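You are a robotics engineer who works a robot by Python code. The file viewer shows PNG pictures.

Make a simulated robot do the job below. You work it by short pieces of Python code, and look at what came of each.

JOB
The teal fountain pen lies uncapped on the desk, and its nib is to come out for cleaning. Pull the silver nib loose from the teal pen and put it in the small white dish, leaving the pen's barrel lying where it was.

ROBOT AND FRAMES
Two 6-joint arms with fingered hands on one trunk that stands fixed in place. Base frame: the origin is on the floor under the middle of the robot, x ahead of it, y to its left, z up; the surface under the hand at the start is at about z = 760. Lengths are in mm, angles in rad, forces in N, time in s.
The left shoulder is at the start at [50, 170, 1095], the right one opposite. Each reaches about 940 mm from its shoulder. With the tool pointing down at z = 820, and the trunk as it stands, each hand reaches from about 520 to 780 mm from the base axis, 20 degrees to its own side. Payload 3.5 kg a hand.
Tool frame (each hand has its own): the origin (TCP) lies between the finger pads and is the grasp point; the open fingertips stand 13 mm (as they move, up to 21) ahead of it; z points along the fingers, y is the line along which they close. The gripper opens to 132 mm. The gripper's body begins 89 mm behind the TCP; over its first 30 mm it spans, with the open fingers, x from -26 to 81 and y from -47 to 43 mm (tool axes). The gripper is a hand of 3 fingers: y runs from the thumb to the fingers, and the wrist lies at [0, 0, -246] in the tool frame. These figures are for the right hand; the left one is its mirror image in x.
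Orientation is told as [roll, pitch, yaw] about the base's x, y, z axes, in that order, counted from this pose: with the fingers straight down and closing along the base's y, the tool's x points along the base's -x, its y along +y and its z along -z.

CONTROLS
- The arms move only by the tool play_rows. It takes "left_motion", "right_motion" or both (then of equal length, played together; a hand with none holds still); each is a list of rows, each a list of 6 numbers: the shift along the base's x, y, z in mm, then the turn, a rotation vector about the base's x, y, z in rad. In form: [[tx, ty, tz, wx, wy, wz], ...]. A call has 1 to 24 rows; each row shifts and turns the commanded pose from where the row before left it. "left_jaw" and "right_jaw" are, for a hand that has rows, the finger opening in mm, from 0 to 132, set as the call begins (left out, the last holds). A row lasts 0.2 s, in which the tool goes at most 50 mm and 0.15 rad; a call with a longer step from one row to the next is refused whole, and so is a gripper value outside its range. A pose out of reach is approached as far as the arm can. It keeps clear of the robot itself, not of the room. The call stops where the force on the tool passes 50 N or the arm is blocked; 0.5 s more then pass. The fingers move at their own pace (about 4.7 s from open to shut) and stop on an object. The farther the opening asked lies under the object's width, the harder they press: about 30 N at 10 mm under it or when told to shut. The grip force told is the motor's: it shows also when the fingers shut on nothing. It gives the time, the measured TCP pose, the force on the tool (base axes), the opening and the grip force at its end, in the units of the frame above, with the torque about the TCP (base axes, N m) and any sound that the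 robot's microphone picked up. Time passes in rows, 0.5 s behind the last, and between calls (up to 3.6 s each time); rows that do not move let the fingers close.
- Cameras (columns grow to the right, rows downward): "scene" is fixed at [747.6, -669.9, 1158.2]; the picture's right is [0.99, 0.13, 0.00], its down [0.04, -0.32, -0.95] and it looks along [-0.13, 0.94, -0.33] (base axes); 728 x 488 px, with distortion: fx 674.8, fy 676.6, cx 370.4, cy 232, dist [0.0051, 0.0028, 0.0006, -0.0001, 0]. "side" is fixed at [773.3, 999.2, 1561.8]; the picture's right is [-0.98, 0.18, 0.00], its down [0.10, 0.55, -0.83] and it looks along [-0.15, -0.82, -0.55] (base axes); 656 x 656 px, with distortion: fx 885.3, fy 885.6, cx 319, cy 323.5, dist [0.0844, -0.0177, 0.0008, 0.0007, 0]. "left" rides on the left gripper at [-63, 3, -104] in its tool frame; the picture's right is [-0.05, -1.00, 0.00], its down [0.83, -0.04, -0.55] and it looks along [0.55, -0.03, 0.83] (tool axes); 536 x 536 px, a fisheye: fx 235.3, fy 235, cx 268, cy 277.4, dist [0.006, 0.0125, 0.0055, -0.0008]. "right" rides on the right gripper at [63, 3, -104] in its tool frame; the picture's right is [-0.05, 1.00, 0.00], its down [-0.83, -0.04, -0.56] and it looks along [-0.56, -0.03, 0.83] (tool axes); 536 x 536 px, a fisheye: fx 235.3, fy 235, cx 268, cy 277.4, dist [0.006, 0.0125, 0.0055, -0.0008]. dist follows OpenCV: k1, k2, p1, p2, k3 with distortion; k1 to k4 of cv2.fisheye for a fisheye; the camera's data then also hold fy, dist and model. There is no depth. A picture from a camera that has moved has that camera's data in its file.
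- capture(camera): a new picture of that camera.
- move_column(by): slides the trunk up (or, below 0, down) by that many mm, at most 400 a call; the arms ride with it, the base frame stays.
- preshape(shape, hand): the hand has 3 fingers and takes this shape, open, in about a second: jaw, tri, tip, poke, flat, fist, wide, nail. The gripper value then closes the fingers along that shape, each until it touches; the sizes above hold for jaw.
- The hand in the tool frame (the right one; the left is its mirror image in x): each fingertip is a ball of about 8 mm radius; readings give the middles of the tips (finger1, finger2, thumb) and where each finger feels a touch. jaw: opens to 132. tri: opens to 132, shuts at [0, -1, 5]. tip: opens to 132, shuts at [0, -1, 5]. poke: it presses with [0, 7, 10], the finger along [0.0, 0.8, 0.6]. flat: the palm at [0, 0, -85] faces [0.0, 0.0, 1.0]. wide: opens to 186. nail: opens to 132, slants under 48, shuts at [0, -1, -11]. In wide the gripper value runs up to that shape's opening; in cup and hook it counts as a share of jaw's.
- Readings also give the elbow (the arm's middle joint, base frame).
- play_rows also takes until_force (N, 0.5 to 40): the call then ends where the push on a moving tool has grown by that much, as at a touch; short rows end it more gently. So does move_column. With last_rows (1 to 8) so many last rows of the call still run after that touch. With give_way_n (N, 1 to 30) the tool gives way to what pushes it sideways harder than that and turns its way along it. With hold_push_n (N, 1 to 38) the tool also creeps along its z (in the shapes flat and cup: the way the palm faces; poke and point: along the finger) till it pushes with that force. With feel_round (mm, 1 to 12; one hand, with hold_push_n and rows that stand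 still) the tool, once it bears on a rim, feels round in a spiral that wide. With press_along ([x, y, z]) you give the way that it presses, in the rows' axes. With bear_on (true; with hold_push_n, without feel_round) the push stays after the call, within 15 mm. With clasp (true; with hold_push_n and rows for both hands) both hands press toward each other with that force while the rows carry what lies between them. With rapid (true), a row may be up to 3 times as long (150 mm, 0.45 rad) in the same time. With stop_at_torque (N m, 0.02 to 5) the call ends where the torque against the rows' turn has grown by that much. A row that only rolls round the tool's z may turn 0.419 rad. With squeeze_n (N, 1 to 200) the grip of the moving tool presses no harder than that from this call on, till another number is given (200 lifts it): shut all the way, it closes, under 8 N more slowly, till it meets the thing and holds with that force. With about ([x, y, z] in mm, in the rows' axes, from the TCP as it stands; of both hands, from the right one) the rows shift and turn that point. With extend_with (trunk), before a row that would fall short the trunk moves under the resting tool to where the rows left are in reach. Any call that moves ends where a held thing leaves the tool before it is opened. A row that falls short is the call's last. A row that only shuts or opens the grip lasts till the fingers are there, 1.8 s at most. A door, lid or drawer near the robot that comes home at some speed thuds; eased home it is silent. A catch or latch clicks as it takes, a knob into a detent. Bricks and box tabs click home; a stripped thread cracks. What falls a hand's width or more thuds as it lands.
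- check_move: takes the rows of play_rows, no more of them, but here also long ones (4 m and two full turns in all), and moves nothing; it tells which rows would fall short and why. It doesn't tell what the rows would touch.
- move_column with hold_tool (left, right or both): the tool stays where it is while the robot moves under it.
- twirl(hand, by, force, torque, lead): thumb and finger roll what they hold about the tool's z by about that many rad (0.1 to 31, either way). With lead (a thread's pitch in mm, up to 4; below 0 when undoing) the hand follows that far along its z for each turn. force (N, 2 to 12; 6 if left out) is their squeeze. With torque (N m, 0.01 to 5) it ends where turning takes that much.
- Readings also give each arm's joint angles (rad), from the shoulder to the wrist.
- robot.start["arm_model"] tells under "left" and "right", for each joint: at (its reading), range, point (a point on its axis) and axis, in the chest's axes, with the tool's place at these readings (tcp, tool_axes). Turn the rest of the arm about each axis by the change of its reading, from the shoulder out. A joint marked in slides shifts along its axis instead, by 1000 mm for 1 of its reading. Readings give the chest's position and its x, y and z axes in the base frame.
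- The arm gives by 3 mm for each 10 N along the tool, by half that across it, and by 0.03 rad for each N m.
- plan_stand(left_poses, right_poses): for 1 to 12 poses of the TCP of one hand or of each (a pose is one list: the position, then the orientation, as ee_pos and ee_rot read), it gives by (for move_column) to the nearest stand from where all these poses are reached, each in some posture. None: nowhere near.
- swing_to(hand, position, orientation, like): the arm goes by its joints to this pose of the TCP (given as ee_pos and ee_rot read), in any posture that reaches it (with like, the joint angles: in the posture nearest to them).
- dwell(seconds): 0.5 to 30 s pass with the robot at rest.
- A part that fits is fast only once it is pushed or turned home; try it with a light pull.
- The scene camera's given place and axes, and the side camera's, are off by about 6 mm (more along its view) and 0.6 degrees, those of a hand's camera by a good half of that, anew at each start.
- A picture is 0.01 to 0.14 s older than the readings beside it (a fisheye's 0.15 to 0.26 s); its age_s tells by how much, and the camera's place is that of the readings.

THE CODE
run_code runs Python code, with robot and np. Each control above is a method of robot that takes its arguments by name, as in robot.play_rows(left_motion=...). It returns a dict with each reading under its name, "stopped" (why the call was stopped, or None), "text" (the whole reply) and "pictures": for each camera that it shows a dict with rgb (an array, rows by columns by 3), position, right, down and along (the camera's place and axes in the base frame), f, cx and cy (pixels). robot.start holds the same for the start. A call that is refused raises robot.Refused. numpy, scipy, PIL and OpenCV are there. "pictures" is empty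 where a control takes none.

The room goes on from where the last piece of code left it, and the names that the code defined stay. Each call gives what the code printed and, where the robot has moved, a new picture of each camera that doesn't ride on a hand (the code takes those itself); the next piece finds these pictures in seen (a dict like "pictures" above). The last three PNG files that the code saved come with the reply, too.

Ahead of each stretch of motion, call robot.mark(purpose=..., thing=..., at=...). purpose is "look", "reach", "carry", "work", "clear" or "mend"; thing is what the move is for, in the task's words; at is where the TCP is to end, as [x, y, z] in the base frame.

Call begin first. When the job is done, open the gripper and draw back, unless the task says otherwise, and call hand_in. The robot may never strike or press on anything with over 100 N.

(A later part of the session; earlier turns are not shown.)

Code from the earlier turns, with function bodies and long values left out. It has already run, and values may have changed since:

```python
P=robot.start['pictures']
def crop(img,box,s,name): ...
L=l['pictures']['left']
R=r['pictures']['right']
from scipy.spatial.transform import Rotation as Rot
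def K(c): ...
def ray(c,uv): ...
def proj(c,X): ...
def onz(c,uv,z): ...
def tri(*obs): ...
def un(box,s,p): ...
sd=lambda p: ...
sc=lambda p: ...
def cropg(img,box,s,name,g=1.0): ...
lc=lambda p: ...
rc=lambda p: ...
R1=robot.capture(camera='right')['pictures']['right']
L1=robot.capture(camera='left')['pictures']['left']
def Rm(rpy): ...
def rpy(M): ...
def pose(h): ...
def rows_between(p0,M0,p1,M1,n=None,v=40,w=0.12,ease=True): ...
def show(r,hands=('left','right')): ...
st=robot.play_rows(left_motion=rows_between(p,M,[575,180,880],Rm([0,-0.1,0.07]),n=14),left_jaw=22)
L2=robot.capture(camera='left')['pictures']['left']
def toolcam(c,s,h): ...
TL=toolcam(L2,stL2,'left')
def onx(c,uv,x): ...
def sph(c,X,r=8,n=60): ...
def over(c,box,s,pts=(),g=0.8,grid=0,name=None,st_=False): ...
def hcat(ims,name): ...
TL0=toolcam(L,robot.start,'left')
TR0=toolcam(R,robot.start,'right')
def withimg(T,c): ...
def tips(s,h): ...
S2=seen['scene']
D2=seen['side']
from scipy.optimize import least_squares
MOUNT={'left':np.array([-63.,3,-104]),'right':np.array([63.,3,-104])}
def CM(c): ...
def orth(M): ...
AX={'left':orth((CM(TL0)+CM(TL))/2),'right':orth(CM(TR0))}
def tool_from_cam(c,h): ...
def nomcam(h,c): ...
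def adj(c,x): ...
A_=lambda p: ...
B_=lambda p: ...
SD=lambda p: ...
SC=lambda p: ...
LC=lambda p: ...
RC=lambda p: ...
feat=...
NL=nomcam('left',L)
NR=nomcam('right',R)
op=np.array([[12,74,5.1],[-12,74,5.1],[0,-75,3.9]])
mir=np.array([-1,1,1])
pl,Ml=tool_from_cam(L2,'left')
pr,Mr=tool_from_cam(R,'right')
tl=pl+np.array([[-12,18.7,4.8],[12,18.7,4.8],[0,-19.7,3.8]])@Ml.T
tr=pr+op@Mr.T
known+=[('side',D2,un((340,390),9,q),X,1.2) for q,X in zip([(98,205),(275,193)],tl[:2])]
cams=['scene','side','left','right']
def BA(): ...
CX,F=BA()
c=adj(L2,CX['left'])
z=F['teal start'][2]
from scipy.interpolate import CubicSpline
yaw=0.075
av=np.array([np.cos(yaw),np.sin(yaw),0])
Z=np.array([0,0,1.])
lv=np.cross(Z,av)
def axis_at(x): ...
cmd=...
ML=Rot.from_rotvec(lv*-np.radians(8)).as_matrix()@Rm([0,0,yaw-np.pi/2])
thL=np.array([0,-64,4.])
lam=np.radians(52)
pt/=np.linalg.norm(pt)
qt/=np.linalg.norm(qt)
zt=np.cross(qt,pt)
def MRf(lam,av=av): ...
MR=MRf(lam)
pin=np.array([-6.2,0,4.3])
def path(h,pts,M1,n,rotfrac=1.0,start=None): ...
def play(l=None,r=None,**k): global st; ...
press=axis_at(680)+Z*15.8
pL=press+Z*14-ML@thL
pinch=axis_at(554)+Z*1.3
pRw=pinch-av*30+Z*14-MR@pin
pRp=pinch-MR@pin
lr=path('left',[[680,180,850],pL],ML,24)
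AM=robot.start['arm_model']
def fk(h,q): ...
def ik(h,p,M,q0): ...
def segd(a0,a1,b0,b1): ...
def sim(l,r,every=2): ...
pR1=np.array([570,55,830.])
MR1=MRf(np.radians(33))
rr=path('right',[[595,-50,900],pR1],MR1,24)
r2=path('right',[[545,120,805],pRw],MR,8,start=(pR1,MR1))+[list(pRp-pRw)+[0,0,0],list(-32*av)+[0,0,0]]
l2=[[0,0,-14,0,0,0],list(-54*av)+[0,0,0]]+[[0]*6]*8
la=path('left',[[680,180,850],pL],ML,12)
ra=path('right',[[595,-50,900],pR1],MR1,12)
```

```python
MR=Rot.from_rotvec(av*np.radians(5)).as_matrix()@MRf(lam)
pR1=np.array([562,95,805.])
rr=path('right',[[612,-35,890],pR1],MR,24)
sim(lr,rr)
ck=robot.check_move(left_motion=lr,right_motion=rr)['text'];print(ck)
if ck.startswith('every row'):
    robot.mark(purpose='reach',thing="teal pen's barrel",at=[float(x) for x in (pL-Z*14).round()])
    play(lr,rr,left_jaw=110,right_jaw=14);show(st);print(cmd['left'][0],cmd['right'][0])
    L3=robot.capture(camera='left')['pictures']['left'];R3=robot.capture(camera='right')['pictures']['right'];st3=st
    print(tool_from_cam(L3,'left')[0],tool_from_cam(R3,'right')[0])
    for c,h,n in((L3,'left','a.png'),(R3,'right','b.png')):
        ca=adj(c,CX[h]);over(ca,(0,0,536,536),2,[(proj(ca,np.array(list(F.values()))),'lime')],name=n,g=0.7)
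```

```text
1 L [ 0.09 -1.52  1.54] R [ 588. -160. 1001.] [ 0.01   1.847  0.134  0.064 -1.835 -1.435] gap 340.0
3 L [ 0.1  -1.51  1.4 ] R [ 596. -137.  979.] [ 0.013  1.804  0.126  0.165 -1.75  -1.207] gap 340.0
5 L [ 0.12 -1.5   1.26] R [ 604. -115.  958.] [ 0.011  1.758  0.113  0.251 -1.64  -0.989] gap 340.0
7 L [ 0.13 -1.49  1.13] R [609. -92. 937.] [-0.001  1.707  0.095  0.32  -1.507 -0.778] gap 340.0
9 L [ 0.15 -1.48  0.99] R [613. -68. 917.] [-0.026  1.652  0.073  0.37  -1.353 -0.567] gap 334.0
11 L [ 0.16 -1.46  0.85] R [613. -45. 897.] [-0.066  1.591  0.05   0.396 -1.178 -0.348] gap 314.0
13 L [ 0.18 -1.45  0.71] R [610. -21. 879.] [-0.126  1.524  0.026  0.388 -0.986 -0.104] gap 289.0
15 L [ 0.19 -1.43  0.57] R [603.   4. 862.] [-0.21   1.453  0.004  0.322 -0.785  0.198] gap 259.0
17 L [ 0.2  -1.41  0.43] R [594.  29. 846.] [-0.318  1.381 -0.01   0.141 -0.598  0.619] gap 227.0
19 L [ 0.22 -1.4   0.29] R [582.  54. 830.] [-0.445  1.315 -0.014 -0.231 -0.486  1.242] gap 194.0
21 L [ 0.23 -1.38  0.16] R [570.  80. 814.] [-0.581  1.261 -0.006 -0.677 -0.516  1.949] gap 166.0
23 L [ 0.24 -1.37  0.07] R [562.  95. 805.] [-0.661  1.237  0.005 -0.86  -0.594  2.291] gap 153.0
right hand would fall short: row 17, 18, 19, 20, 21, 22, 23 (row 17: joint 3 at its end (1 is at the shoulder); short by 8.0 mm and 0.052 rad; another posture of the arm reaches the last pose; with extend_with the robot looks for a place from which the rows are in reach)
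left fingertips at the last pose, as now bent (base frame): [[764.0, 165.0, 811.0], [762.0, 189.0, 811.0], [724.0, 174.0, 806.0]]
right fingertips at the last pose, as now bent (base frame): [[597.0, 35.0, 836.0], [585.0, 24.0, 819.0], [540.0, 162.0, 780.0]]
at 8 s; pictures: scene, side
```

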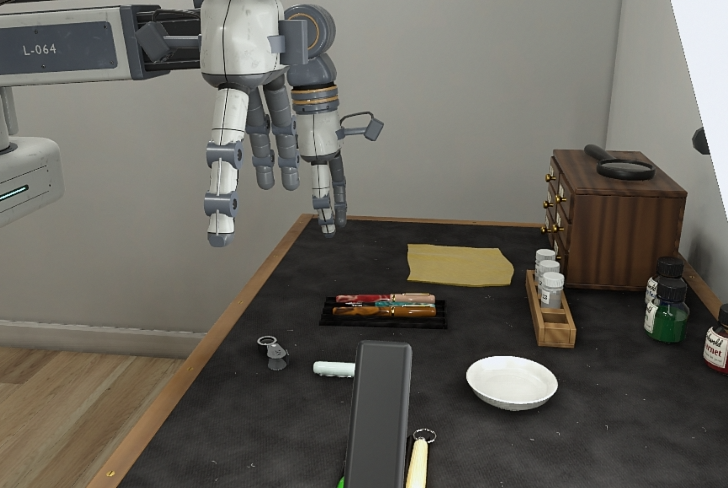

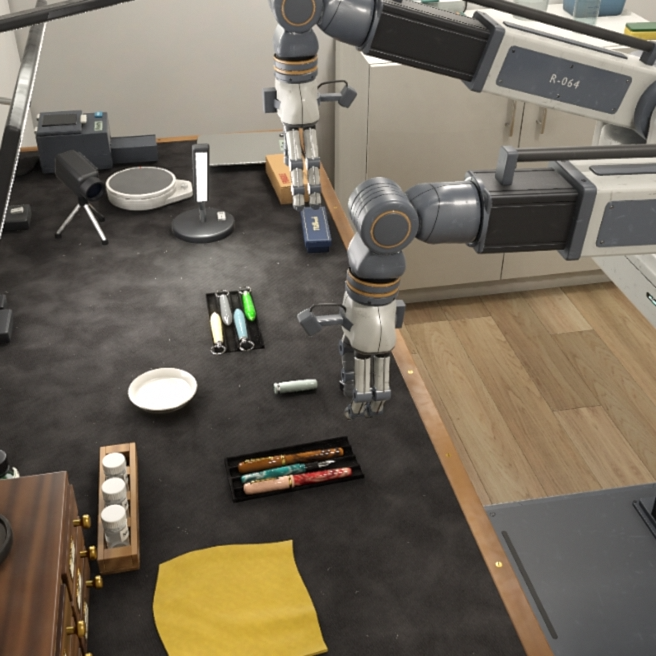

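```python
def jpath(h,p1,M1,n,qguess=None):
    p0,M0=cmd[h];q0=ik(h,p0,M0,np.array(st[h+'_joint angles']));q1=ik(h,np.array(p1,float),M1,q0 if qguess is None else np.array(qguess))
    ws=np.ones(n);ws[0]=ws[-1]=0.4; ws[1]=ws[-2]=0.8;t=np.r_[0,np.cumsum(ws)]/ws.sum()
    Ps=[fk(h,q0+(q1-q0)*a)[:2] for a in t];Ps[0]=(p0,M0);Ps[-1]=(np.array(p1,float),M1)
    return [list(map(float,np.r_[Ps[i+1][0]-Ps[i][0],Rot.from_matrix(Ps[i+1][1]@Ps[i][1].T).as_rotvec()])) for i in range(n)]
pR1=np.array([552,118,802.])
rr=jpath('right',pR1,MR,24,[-0.7,1.23,0,0.01,-0.9,-0.6,2.3])
sim(lr,rr);print(np.linalg.norm(np.array(rr)[:,3:],axis=1).max())
ck=robot.check_move(left_motion=lr,right_motion=rr)['text'];print(ck)
if ck.startswith('every row'):
    robot.mark(purpose='reach',thing="teal pen's barrel",at=[float(x) for x in (pL-Z*14).round()])
    play(lr,rr,left_jaw=110,right_jaw=14);show(st);print(cmd['left'][0],cmd['right'][0])
    L3=robot.capture(camera='left')['pictures']['left'];R3=robot.capture(camera='right')['pictures']['right'];st3=st
    print(tool_from_cam(L3,'left')[0],tool_from_cam(R3,'right')[0])
    for c,h,n in((L3,'left','a.png'),(R3,'right','b.png')):
        ca=adj(c,CX[h]);over(ca,(0,0,536,536),2,[(proj(ca,np.array(list(F.values()))),'lime')],name=n,g=0.7)
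```

```text
1 L [ 0.09 -1.52  1.54] R [ 590. -164.  995.] [-0.032  1.837  0.13  -0.049 -1.808 -1.366] gap 339.0
3 L [ 0.1  -1.51  1.4 ] R [ 599. -148.  965.] [-0.097  1.78   0.119 -0.129 -1.698 -1.015] gap 309.0
5 L [ 0.12 -1.5   1.26] R [ 607. -130.  938.] [-0.162  1.724  0.108 -0.208 -1.587 -0.664] gap 270.0
7 L [ 0.13 -1.49  1.13] R [ 613. -111.  914.] [-0.227  1.667  0.097 -0.288 -1.477 -0.313] gap 233.0
9 L [ 0.15 -1.48  0.99] R [617. -90. 893.] [-0.292  1.61   0.086 -0.367 -1.366  0.038] gap 200.0
11 L [ 0.16 -1.46  0.85] R [619. -66. 875.] [-0.357  1.554  0.075 -0.447 -1.255  0.389] gap 172.0
13 L [ 0.18 -1.45  0.71] R [618. -39. 859.] [-0.422  1.497  0.064 -0.526 -1.145  0.74 ] gap 151.0
15 L [ 0.19 -1.43  0.57] R [613.  -9. 846.] [-0.487  1.44   0.053 -0.606 -1.034  1.091] gap 136.0
17 L [ 0.2  -1.41  0.43] R [603.  24. 833.] [-0.552  1.383  0.042 -0.686 -0.924  1.442] gap 130.0
19 L [ 0.22 -1.4   0.29] R [589.  59. 821.] [-0.617  1.327  0.03  -0.765 -0.813  1.793] gap 130.0
21 L [ 0.23 -1.38  0.16] R [568.  96. 809.] [-0.682  1.27   0.019 -0.845 -0.703  2.144] gap 137.0
23 L [ 0.24 -1.37  0.07] R [552. 118. 802.] [-0.721  1.236  0.013 -0.893 -0.637  2.355] gap 143.0
0.1569610920091261
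every row is in reach
left fingertips at the last pose, as now bent (base frame): [[764.0, 165.0, 811.0], [762.0, 189.0, 811.0], [724.0, 174.0, 806.0]]
right fingertips at the last pose, as now bent (base frame): [[587.0, 58.0, 833.0], [575.0, 47.0, 816.0], [530.0, 185.0, 777.0]]
Traceback (most recent call last):
  File "code15", line 13, in <module>
    play(lr,rr,left_jaw=110,right_jaw=14);show(st);print(cmd['left'][0],cmd['right'][0])
    ~~~~^^^^^^^^^^^^^^^^^^^^^^^^^^^^^^^^^
  File "code12", line 27, in play
    st=robot.play_rows(**kw)
Refused: row 3 steps farther than a row can; nothing moved
at 8 s; pictures: scene, side
```

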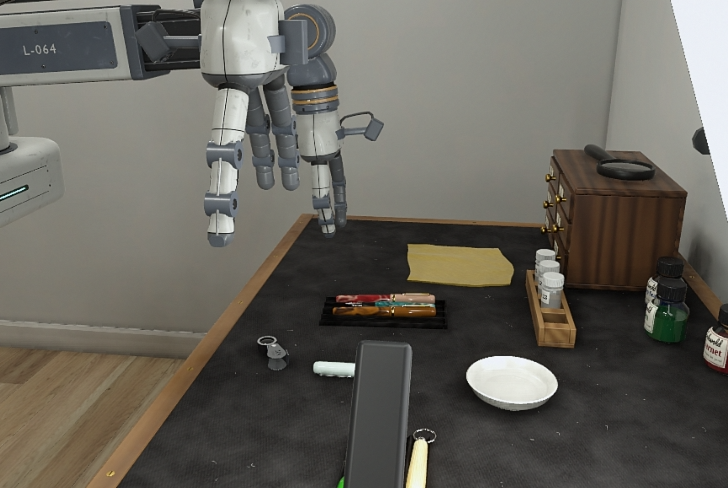

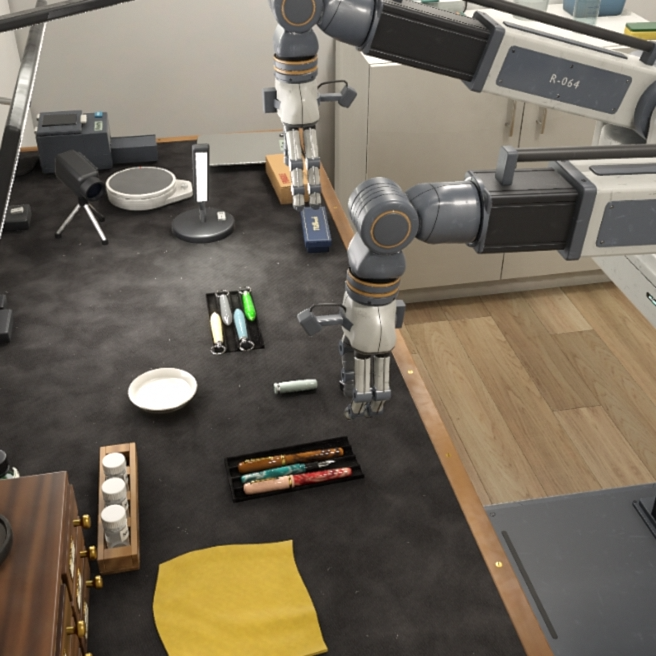

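```python
def jpath(h,p1,M1,n,qguess=None):
    p0,M0=cmd[h];q0=ik(h,p0,M0,np.array(st[h+'_joint angles']));q1=ik(h,np.array(p1,float),M1,q0 if qguess is None else np.array(qguess))
    u=np.linspace(0,1,60);Q=[fk(h,q0+(q1-q0)*a)[:2] for a in u]
    s=np.r_[0,np.cumsum([max(np.linalg.norm(Q[i+1][0]-Q[i][0])/50,Rot.from_matrix(Q[i+1][1]@Q[i][1].T).magnitude()/.15) for i in range(59)])]
    ws=np.ones(n);ws[0]=ws[-1]=0.5; ws[1]=ws[-2]=0.9;t=np.interp(np.r_[0,np.cumsum(ws)]/ws.sum(),s/s[-1],u)
    Ps=[fk(h,q0+(q1-q0)*a)[:2] for a in t];Ps[0]=(p0,M0);Ps[-1]=(np.array(p1,float),M1)
    return [list(map(float,np.r_[Ps[i+1][0]-Ps[i][0],Rot.from_matrix(Ps[i+1][1]@Ps[i][1].T).as_rotvec()])) for i in range(n)]
rr=jpath('right',pR1,MR,24,[-0.7,1.23,0,0.01,-0.9,-0.6,2.3])
mx=np.linalg.norm(np.array(rr)[:,3:],axis=1).max();print(mx)
ck=robot.check_move(left_motion=lr,right_motion=rr)['text'];print(ck)
if ck.startswith('every row') and mx<0.149:
    robot.mark(purpose='reach',thing="teal pen's barrel",at=[float(x) for x in (pL-Z*14).round()])
    play(lr,rr,left_jaw=110,right_jaw=14);show(st);print(cmd['left'][0],cmd['right'][0])
    L3=robot.capture(camera='left')['pictures']['left'];R3=robot.capture(camera='right')['pictures']['right'];st3=st
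    print(tool_from_cam(L3,'left')[0],tool_from_cam(R3,'right')[0])
    for c,h,n in((L3,'left','a.png'),(R3,'right','b.png')):
        ca=adj(c,CX[h]);over(ca,(0,0,536,536),2,[(proj(ca,np.array(list(F.values()))),'lime')],name=n,g=0.7)
```

```text
0.1347917814457308
every row is in reach
left fingertips at the last pose, as now bent (base frame): [[764.0, 165.0, 811.0], [762.0, 189.0, 811.0], [724.0, 174.0, 806.0]]
right fingertips at the last pose, as now bent (base frame): [[587.0, 58.0, 833.0], [574.0, 47.0, 816.0], [530.0, 185.0, 777.0]]
t 13.9 stopped None
  left_ee_pos [742.4, 176.4, 813.4]
  left_ee_rot [0.139, -0.001, -1.496]
  left_contact_force [-0.3, -0.2, -0.5]
  left_ft_torque [-0.02, -0.01, 0.02]
  left_width 108.9
  left_gripper_force 0.0
  left_shape tip
  left_fingertips [[-12.3, 63.0, 5.0], [11.5, 62.8, 5.0], [0.3, -63.6, 3.7]]
  left_joint angles [0.005, 1.517, 0.0, 0.239, -0.009, -1.377, 0.07]
  left_elbow [608.1, 174.9, 1063.9]
  right_ee_pos [553.9, 118.5, 802.5]
  right_ee_rot [0.484, 0.796, -2.422]
  right_contact_force [-0.2, 0.2, -0.1]
  right_ft_torque [0.0, 0.0, -0.01]
  right_width 14.8
  right_gripper_force 0.2
  right_shape tip
  right_fingertips [[12.1, 14.6, 5.0], [-12.0, 15.3, 4.5], [-0.3, -16.1, 4.2]]
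  right_joint angles [-0.721, 1.244, 0.0, 0.014, -0.883, -0.649, 2.342]
  right_elbow [287.7, 38.8, 986.4]
["left joints allow a turn about the tool's z of: [2.967, -2.793]", "right joints allow a turn about the tool's z of: [0.698, -5.236]", 'trunk travel left (down, up): [-580.0, 130.0]', 'chest position: [2.8, 0.9, 1095.2]']
[742.644 175.666 811.868] [552. 118. 802.]
[741.972 175.406 813.257] [552.702 119.591 801.863]
at 14 s; pictures: scene, side, a.png, b.png
```

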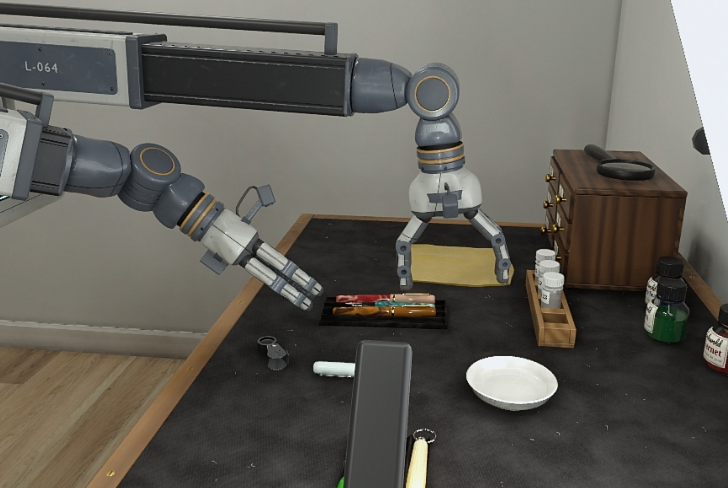

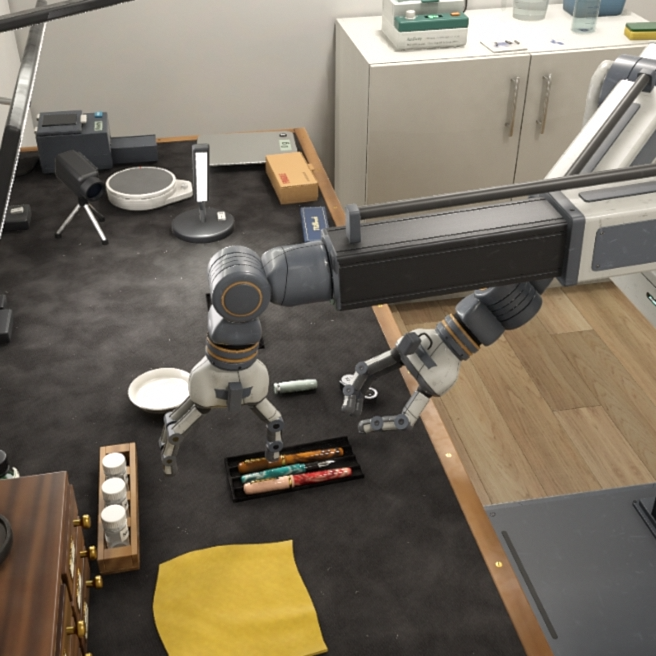

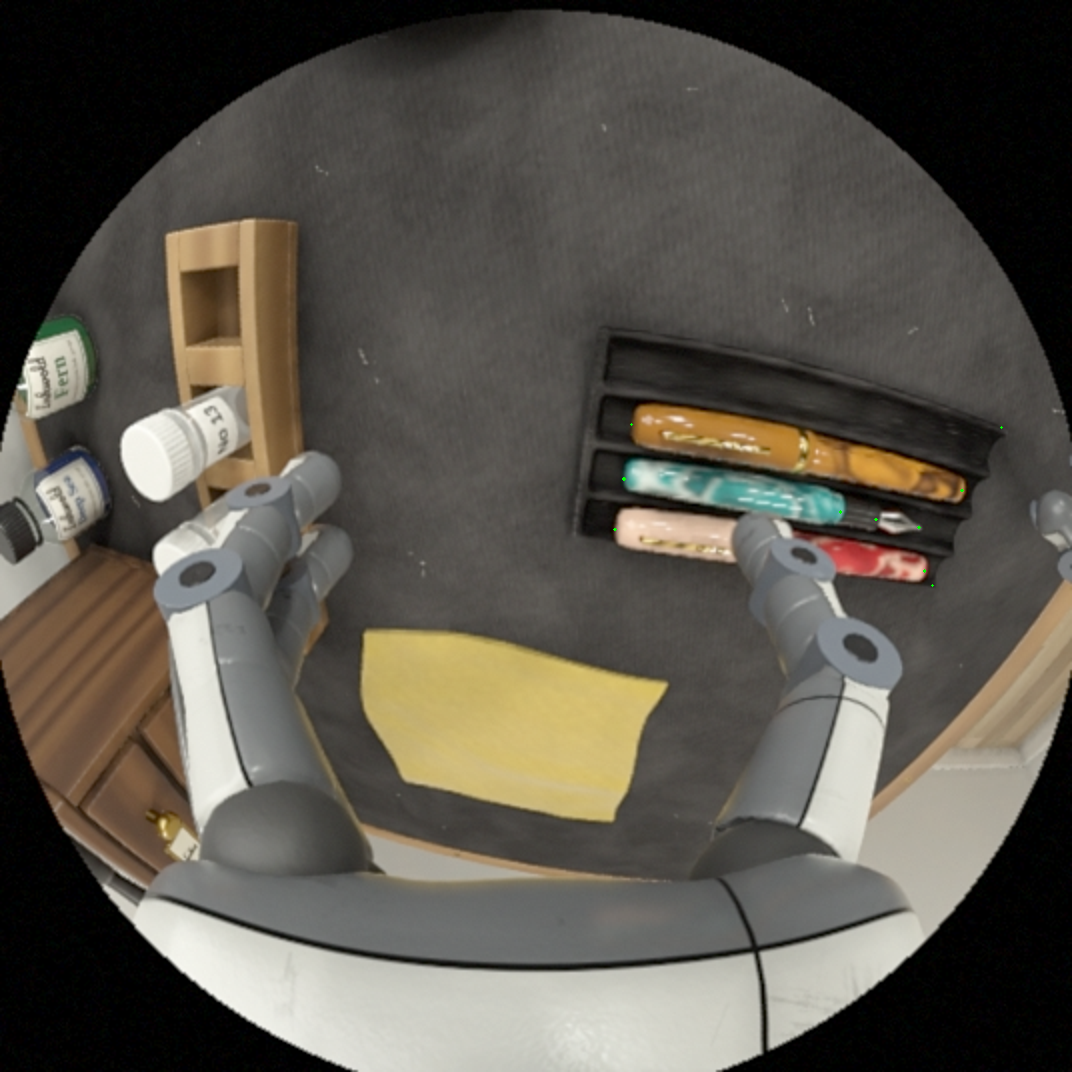

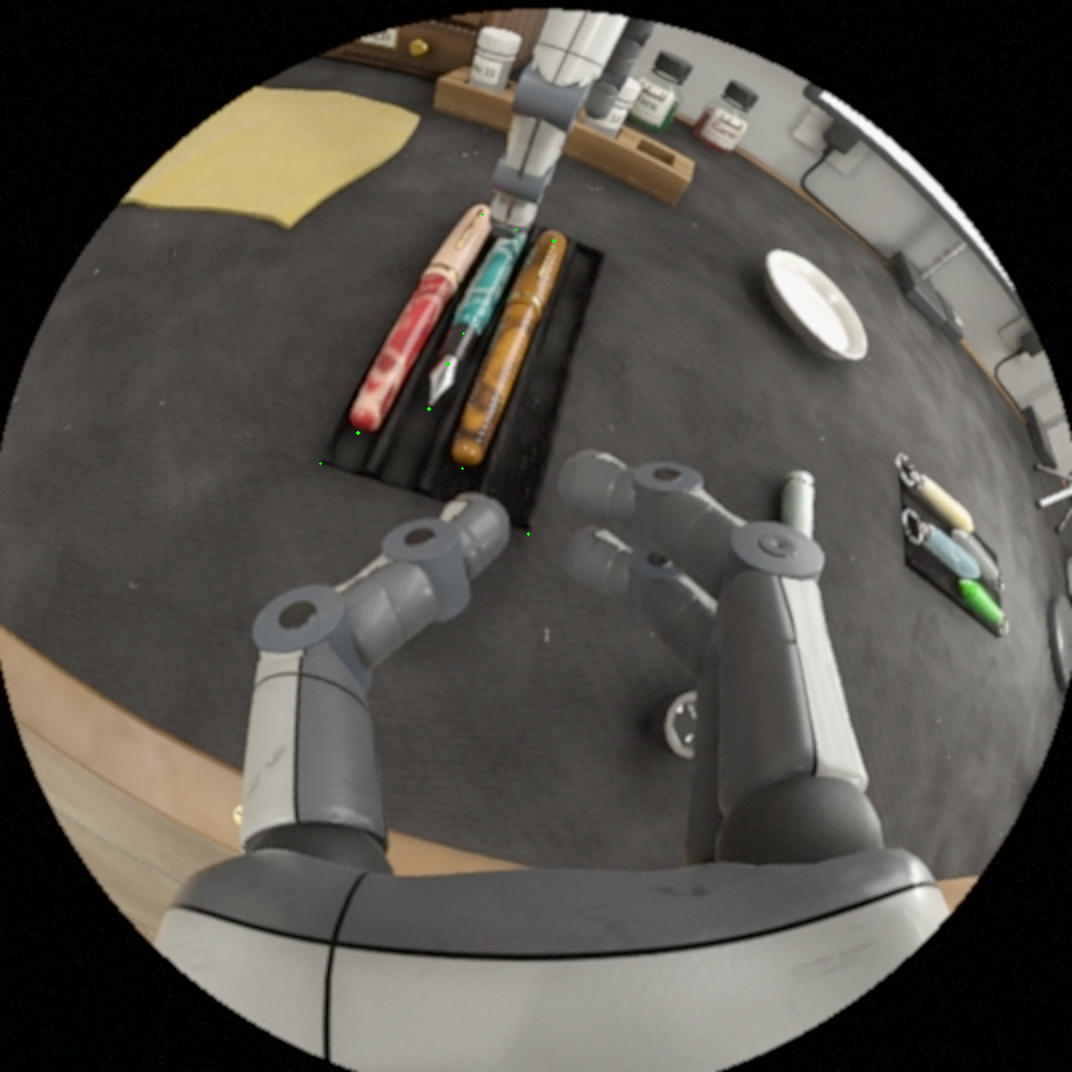

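```python
def cyl(c,p0,p1,r,n=12):
    o=[]
    for t in np.linspace(0,1,n):
        X=p0+(p1-p0)*t;d=(p1-p0)/np.linalg.norm(p1-p0);s=np.cross(X-c['position'],d);s/=np.linalg.norm(s);o+=[X+r*s,X-r*s]
    return proj(c,np.array(o))
La=adj(L3,CX['left']);Ra=adj(R3,CX['right'])
pl,Ml=tool_from_cam(L3,'left');pr,Mr=tool_from_cam(R3,'right')
th=pl+Ml@np.array([0,-63.7,3.8]);print('thumb',th,'axis',axis_at(th[0]))
tr=pr+np.array([[12,15,4.8],[-12,15,4.8],[0,-16,3.9]])@Mr.T
for c,box,s,n in((La,(300,190,510,300),6,'a.png'),(Ra,(150,70,330,310),5,'b.png')):
    over(c,box,s,[(cyl(c,axis_at(642),axis_at(695),6.75),'yellow'),(sph(c,th,9,30),'red'),(proj(c,np.array(list(F.values()))),'lime')]+[(sph(c,x,r,30),'red') for x,r in zip(tr,(8,8,9))],name=n,g=0.7)
```

```text
thumb [679.592 170.648 800.678] axis [679.592 170.928 769.2  ]
at 14 s; pictures: a.png, b.png
```

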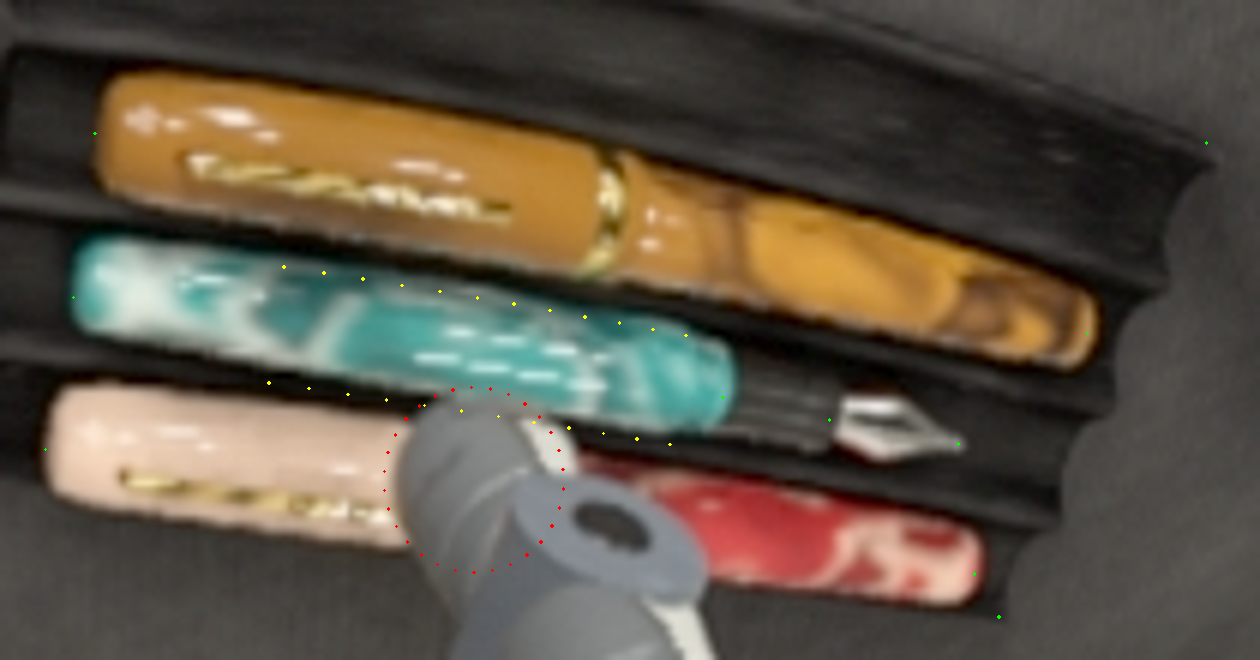

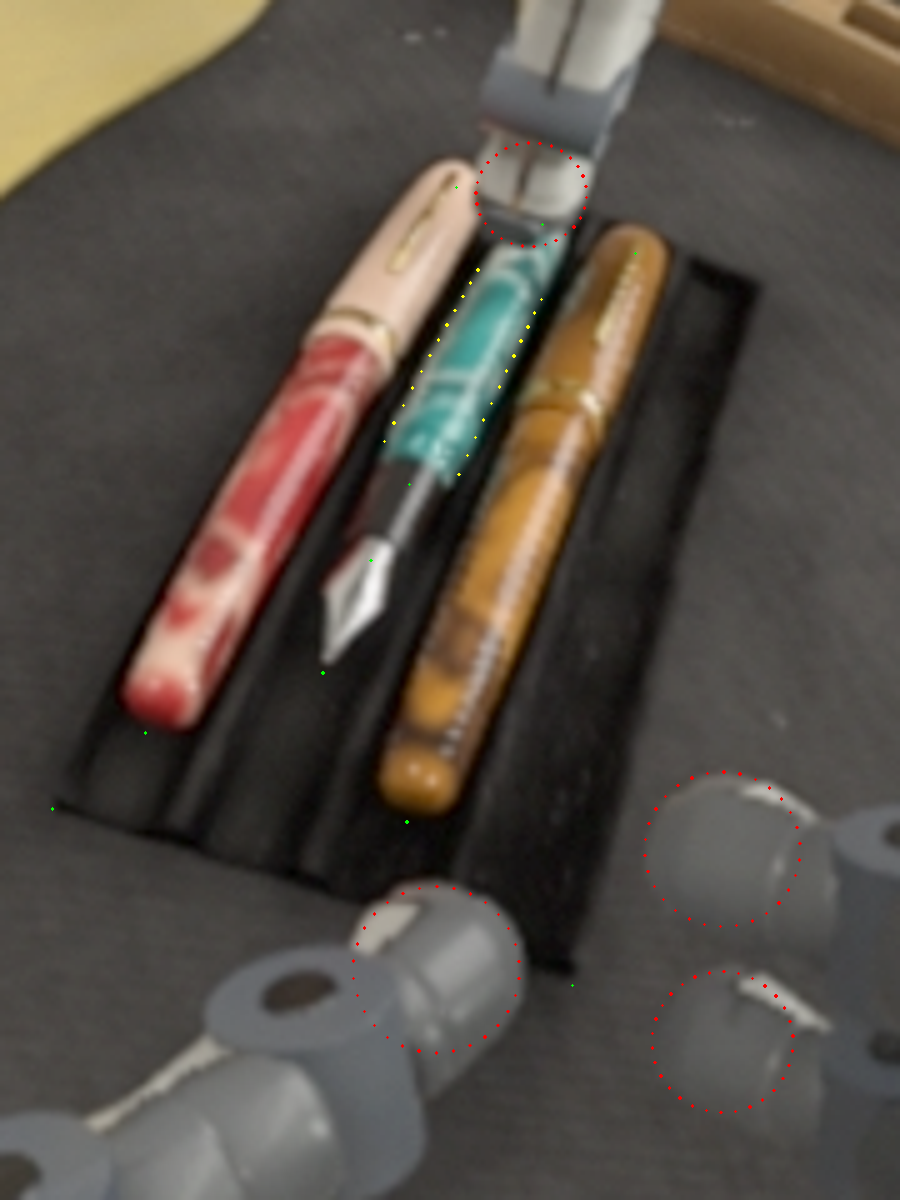

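```python
robot.mark(purpose='reach',thing="teal pen's barrel",at=[742,175,797])
rows=[[0,-0.3,-3,0,0,0],[0,-0.3,-4,0,0,0],[0,-0.2,-3,0,0,0],[0,0,-2,0,0,0]]+[[0,0,-1,0,0,0]]*9
play(rows,None,until_force=2.5);show(st,('left',))
def snap():
    l=robot.capture(camera='left')['pictures']['left'];r=robot.capture(camera='right')['pictures']['right']
    print('cam poses',tool_from_cam(l,'left')[0].round(1),tool_from_cam(r,'right')[0].round(1));return l,r
L4,R4=snap()
over(L4,(300,190,536,310),5,name='a.png',g=0.7);over(R4,(150,70,330,310),5,name='b.png',g=0.7)
```

```text
t 16.8 stopped stopped in row 12 (left hand): the force on the tool changed by as much as was asked; the commanded pose now lies on the row's line, as far along as the tool got
  left_ee_pos [742.6, 174.6, 796.9]
  left_ee_rot [0.134, -0.002, -1.494]
  left_contact_force [-0.6, 0.7, 1.4]
  left_ft_torque [-0.02, 0.09, 0.04]
  left_width 109.2
  left_gripper_force 0.0
  left_shape tip
  left_fingertips [[-12.3, 63.0, 5.0], [11.5, 62.8, 5.0], [0.3, -63.6, 3.7]]
  left_touch [None, None, [-1.0, -70.0, 12.1]]
  left_joint angles [0.003, 1.489, 0.0, 0.241, -0.009, -1.353, 0.072]
  left_elbow [610.9, 170.5, 1050.4]
["left joints allow a turn about the tool's z of: [2.967, -2.793]", 'trunk travel left (down, up): [-580.0, 130.0]', 'chest position: [2.7, 0.9, 1095.2]', "stopped in row 12 (left hand): the force on the tool changed by as much as was asked; the commanded pose now lies on the row's line, as far along as the tool got"]
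cam poses [741.4 175.9 793.8] [552.7 119.5 801.9]
at 18 s; pictures: scene, side, a.png, b.png
```

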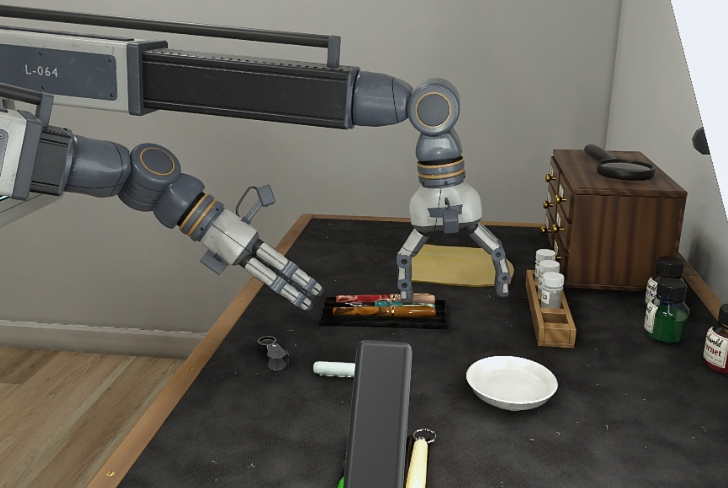

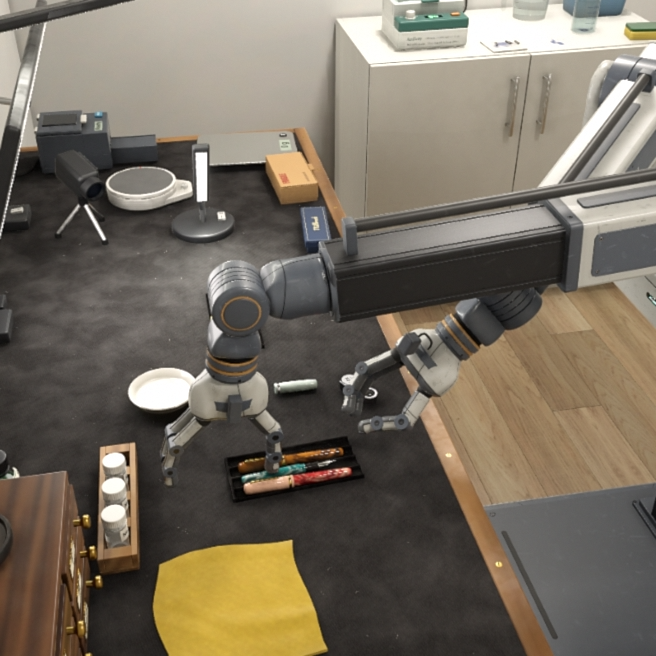

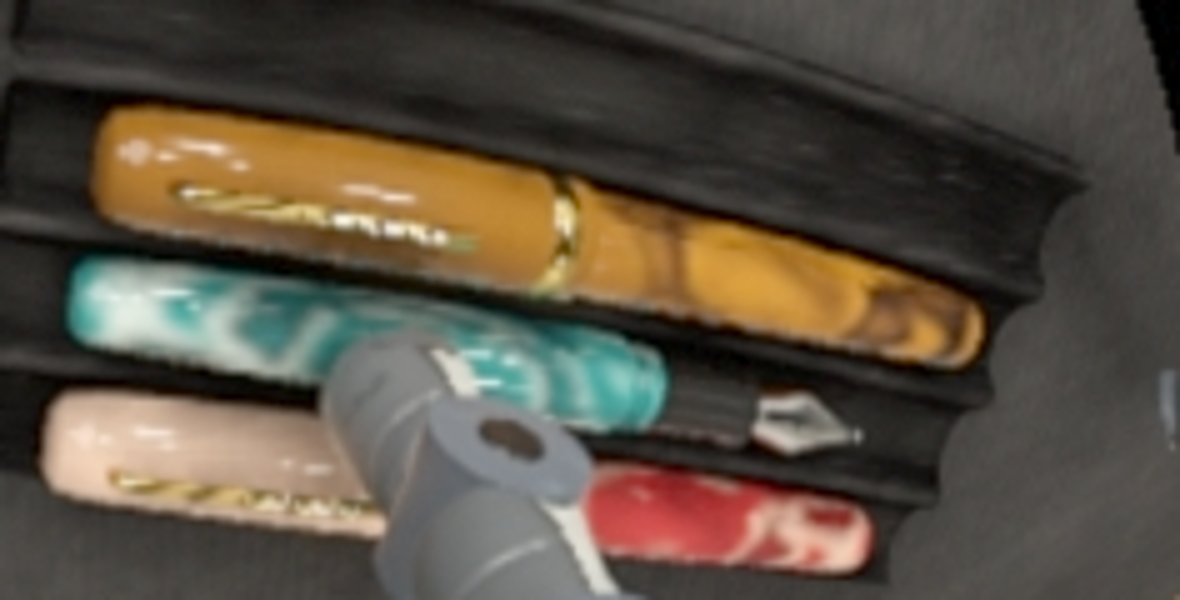

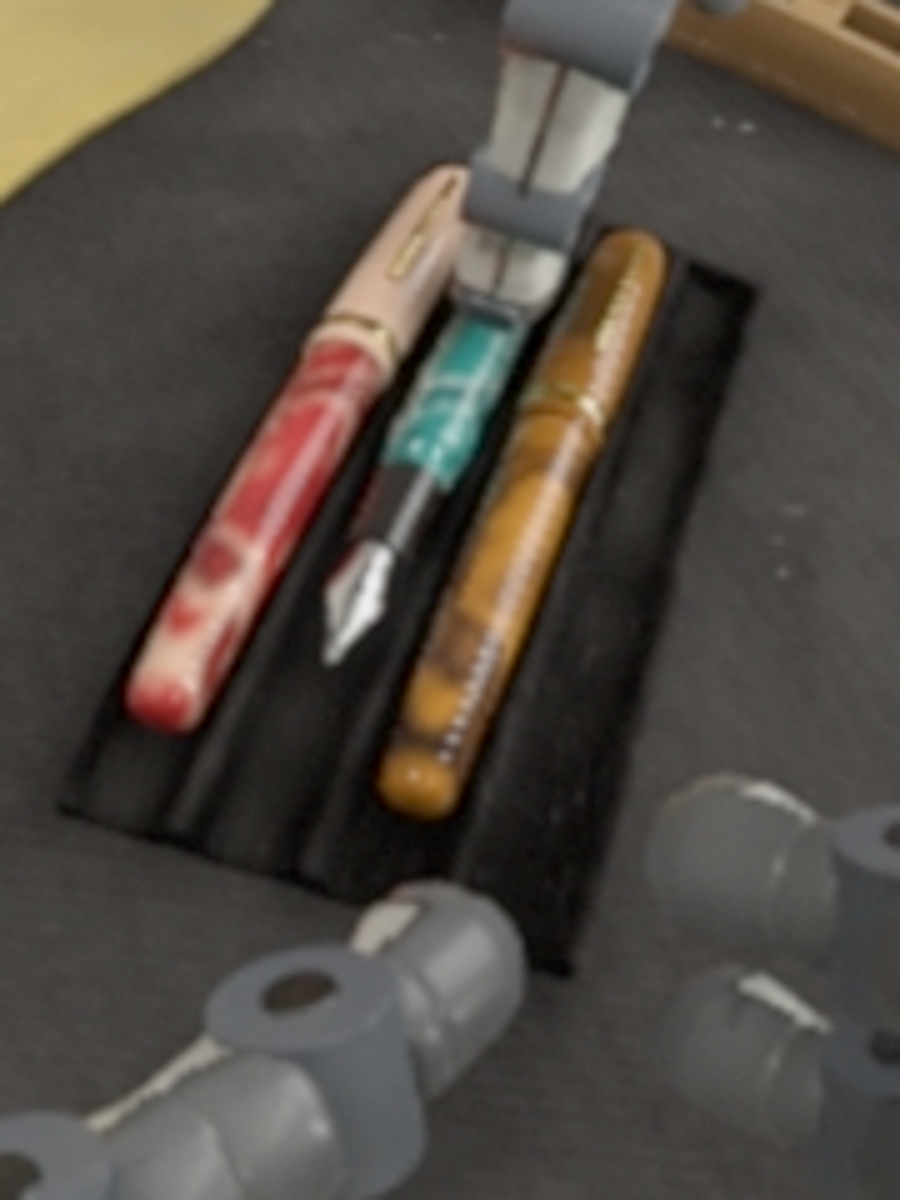

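```python
cmd['left'][0]=np.array([742.4,175.0,795.5])
thL=np.array([0,-63.7,3.8])
def about_rows(h,pt_tool,steps):
    p,M=cmd[h];M=M.copy();rows=[]
    for d,rv in steps:
        M2=Rot.from_rotvec(rv).as_matrix()@M
        rows.append(list(map(float,np.r_[np.array(d)+M@pt_tool-M2@pt_tool,rv])));M=M2
    return rows
ds=[0.5,1.5,2.5,3.5,4,4];rs=np.radians([2,2.5,2.5,2,1,0])
rows=about_rows('left',thL,[(-av*d,lv*a) for d,a in zip(ds,rs)])
ck=robot.check_move(left_motion=rows)['text'];print(ck)
if ck.startswith('every row'):
    robot.mark(purpose='work',thing="teal pen's barrel",at=[690,171,785])
    play(rows,None,hold_push_n=4,press_along=[0,0,-1]);show(st,('left',));print(cmd['left'][0])
    L5,R5=snap()
    over(L5,(280,190,536,330),5,name='a.png',g=0.7);over(R5,(150,70,330,310),5,name='b.png',g=0.7)
```

```text
every row is in reach
left fingertips at the last pose, as now bent (base frame): [[792.0, 166.0, 777.0], [790.0, 190.0, 777.0], [665.0, 169.0, 782.0]]
t 20.2 stopped None
  left_ee_pos [728.2, 173.8, 784.3]
  left_ee_rot [-0.036, -0.005, -1.496]
  left_contact_force [0.5, 0.1, 4.6]
  left_ft_torque [0.0, 0.24, 0.03]
  left_width 109.6
  left_gripper_force 0.1
  left_shape tip
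  left_fingertips [[-12.3, 63.0, 5.0], [11.5, 62.8, 5.0], [0.3, -63.6, 3.7]]
  left_touch [None, None, [0.4, -69.0, 13.8]]
  left_joint angles [0.007, 1.478, 0.0, 0.269, 0.007, -1.513, 0.066]
  left_elbow [636.0, 170.9, 1042.7]
["left joints allow a turn about the tool's z of: [2.967, -2.793]", 'trunk travel left (down, up): [-580.0, 130.0]', 'chest position: [2.7, 0.8, 1095.3]']
[727.684 173.894 784.446]
cam poses [728.3 174.5 781.6] [552.7 119.5 801.9]
at 21 s; pictures: scene, side, a.png, b.png
```

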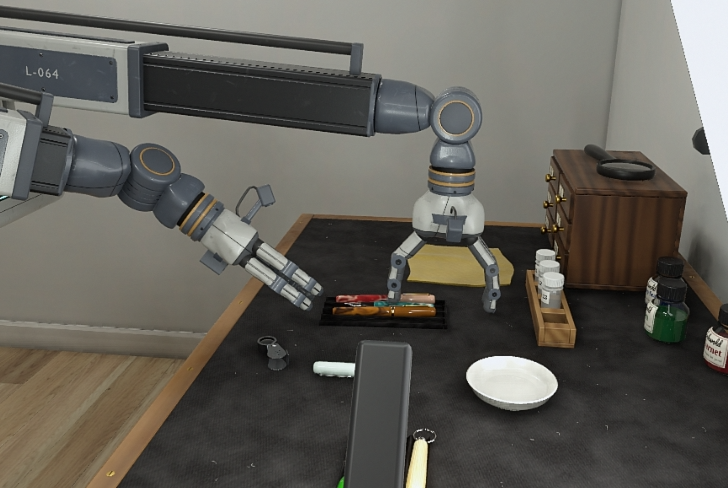

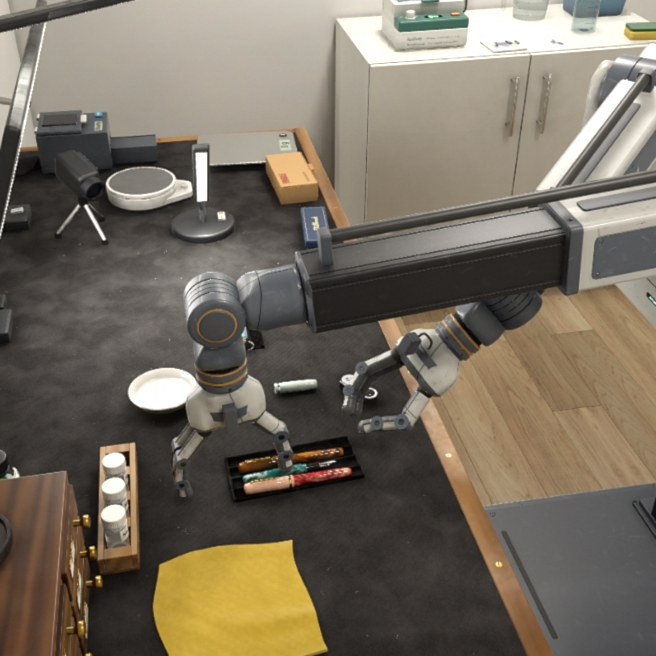

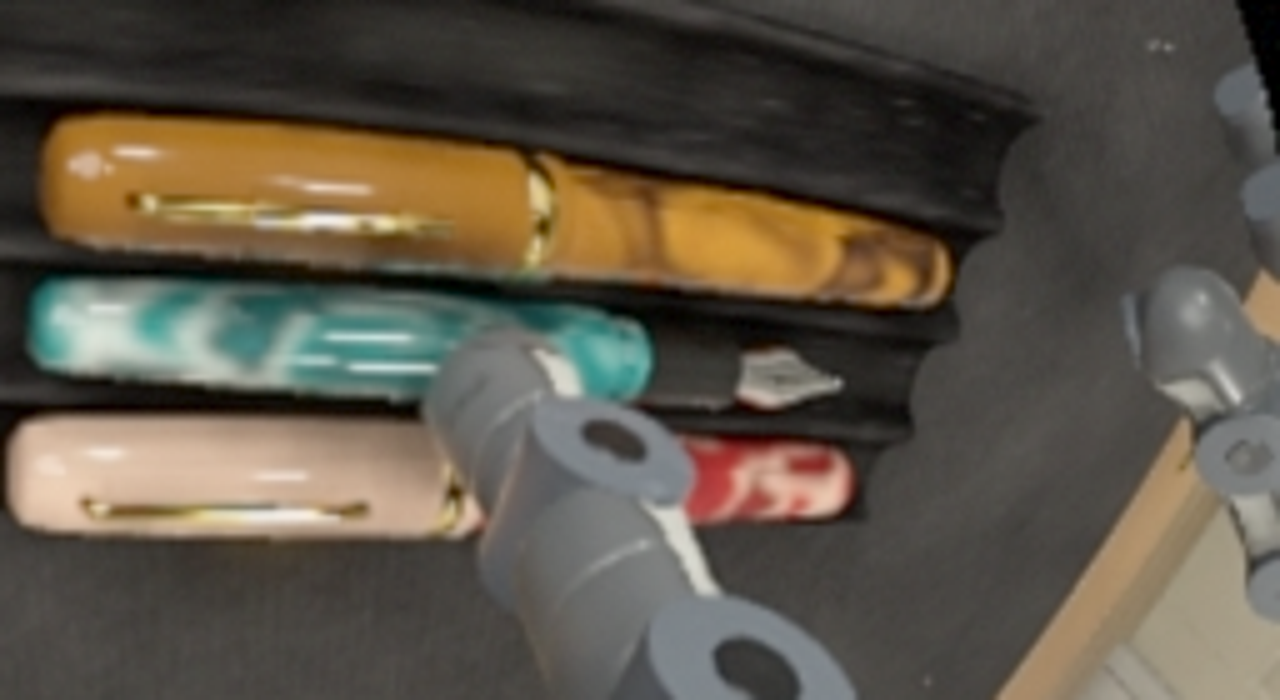

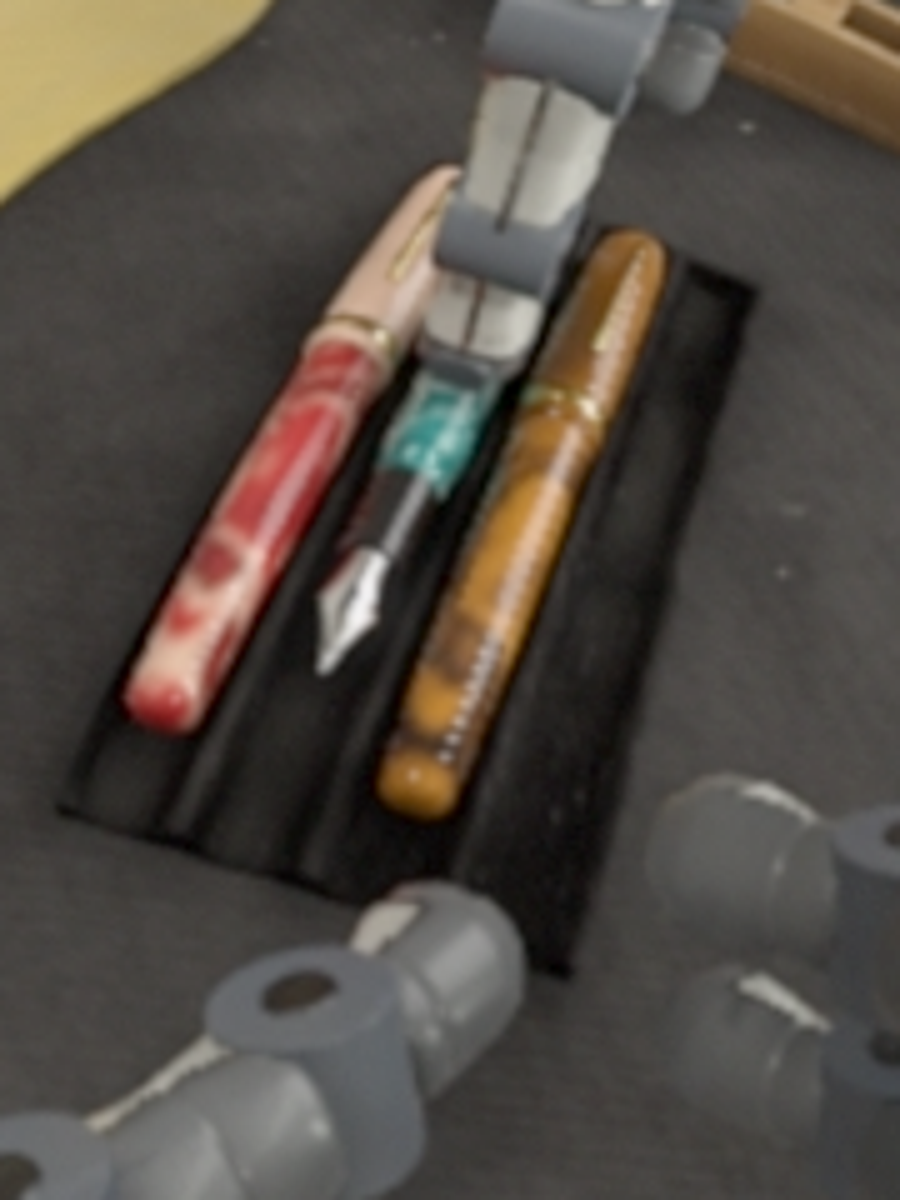

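```python
ds=[0,0,0,0.5,1.5,3,3,3];rs=np.radians([0.4,0.4,0.4,0.3,0,0,0,0])
rows=about_rows('left',thL,[(-av*d,lv*a) for d,a in zip(ds,rs)])
ck=robot.check_move(left_motion=rows)['text'];print(ck)
if ck.startswith('every row'):
    robot.mark(purpose='work',thing="teal pen's barrel",at=[682,170,781])
    play(rows,None,left_jaw=132,hold_push_n=3,press_along=[0,0,-1]);show(st,('left',));print(cmd['left'][0])
    L6,R6=snap()
    over(L6,(280,190,536,330),5,name='a.png',g=0.7);over(R6,(150,70,330,310),5,name='b.png',g=0.7)
```

```text
every row is in reach
left fingertips at the last pose, as now bent (base frame): [[781.0, 166.0, 772.0], [779.0, 189.0, 772.0], [653.0, 168.0, 781.0]]
t 25.3 stopped None
  left_ee_pos [718.5, 172.1, 780.7]
  left_ee_rot [-0.067, -0.007, -1.496]
  left_contact_force [0.9, -0.5, 2.2]
  left_ft_torque [-0.02, 0.15, 0.01]
  left_width 132.2
  left_gripper_force 0.0
  left_shape tip
  left_fingertips [[-11.9, 73.6, 4.6], [12.0, 74.1, 4.4], [0.4, -75.0, 4.5]]
  left_touch [None, None, [0.1, -74.9, 12.0]]
  left_joint angles [0.009, 1.473, 0.0, 0.265, 0.01, -1.536, 0.066]
  left_elbow [632.1, 174.9, 1039.1]
["left joints allow a turn about the tool's z of: [2.967, -2.793]", 'trunk travel left (down, up): [-580.0, 130.0]', 'chest position: [2.7, 0.8, 1095.2]']
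[716.734 173.071 782.776]
cam poses [716.6 174.3 780.4] [552.7 119.5 801.8]
at 25 s; pictures: scene, side, a.png, b.png
```

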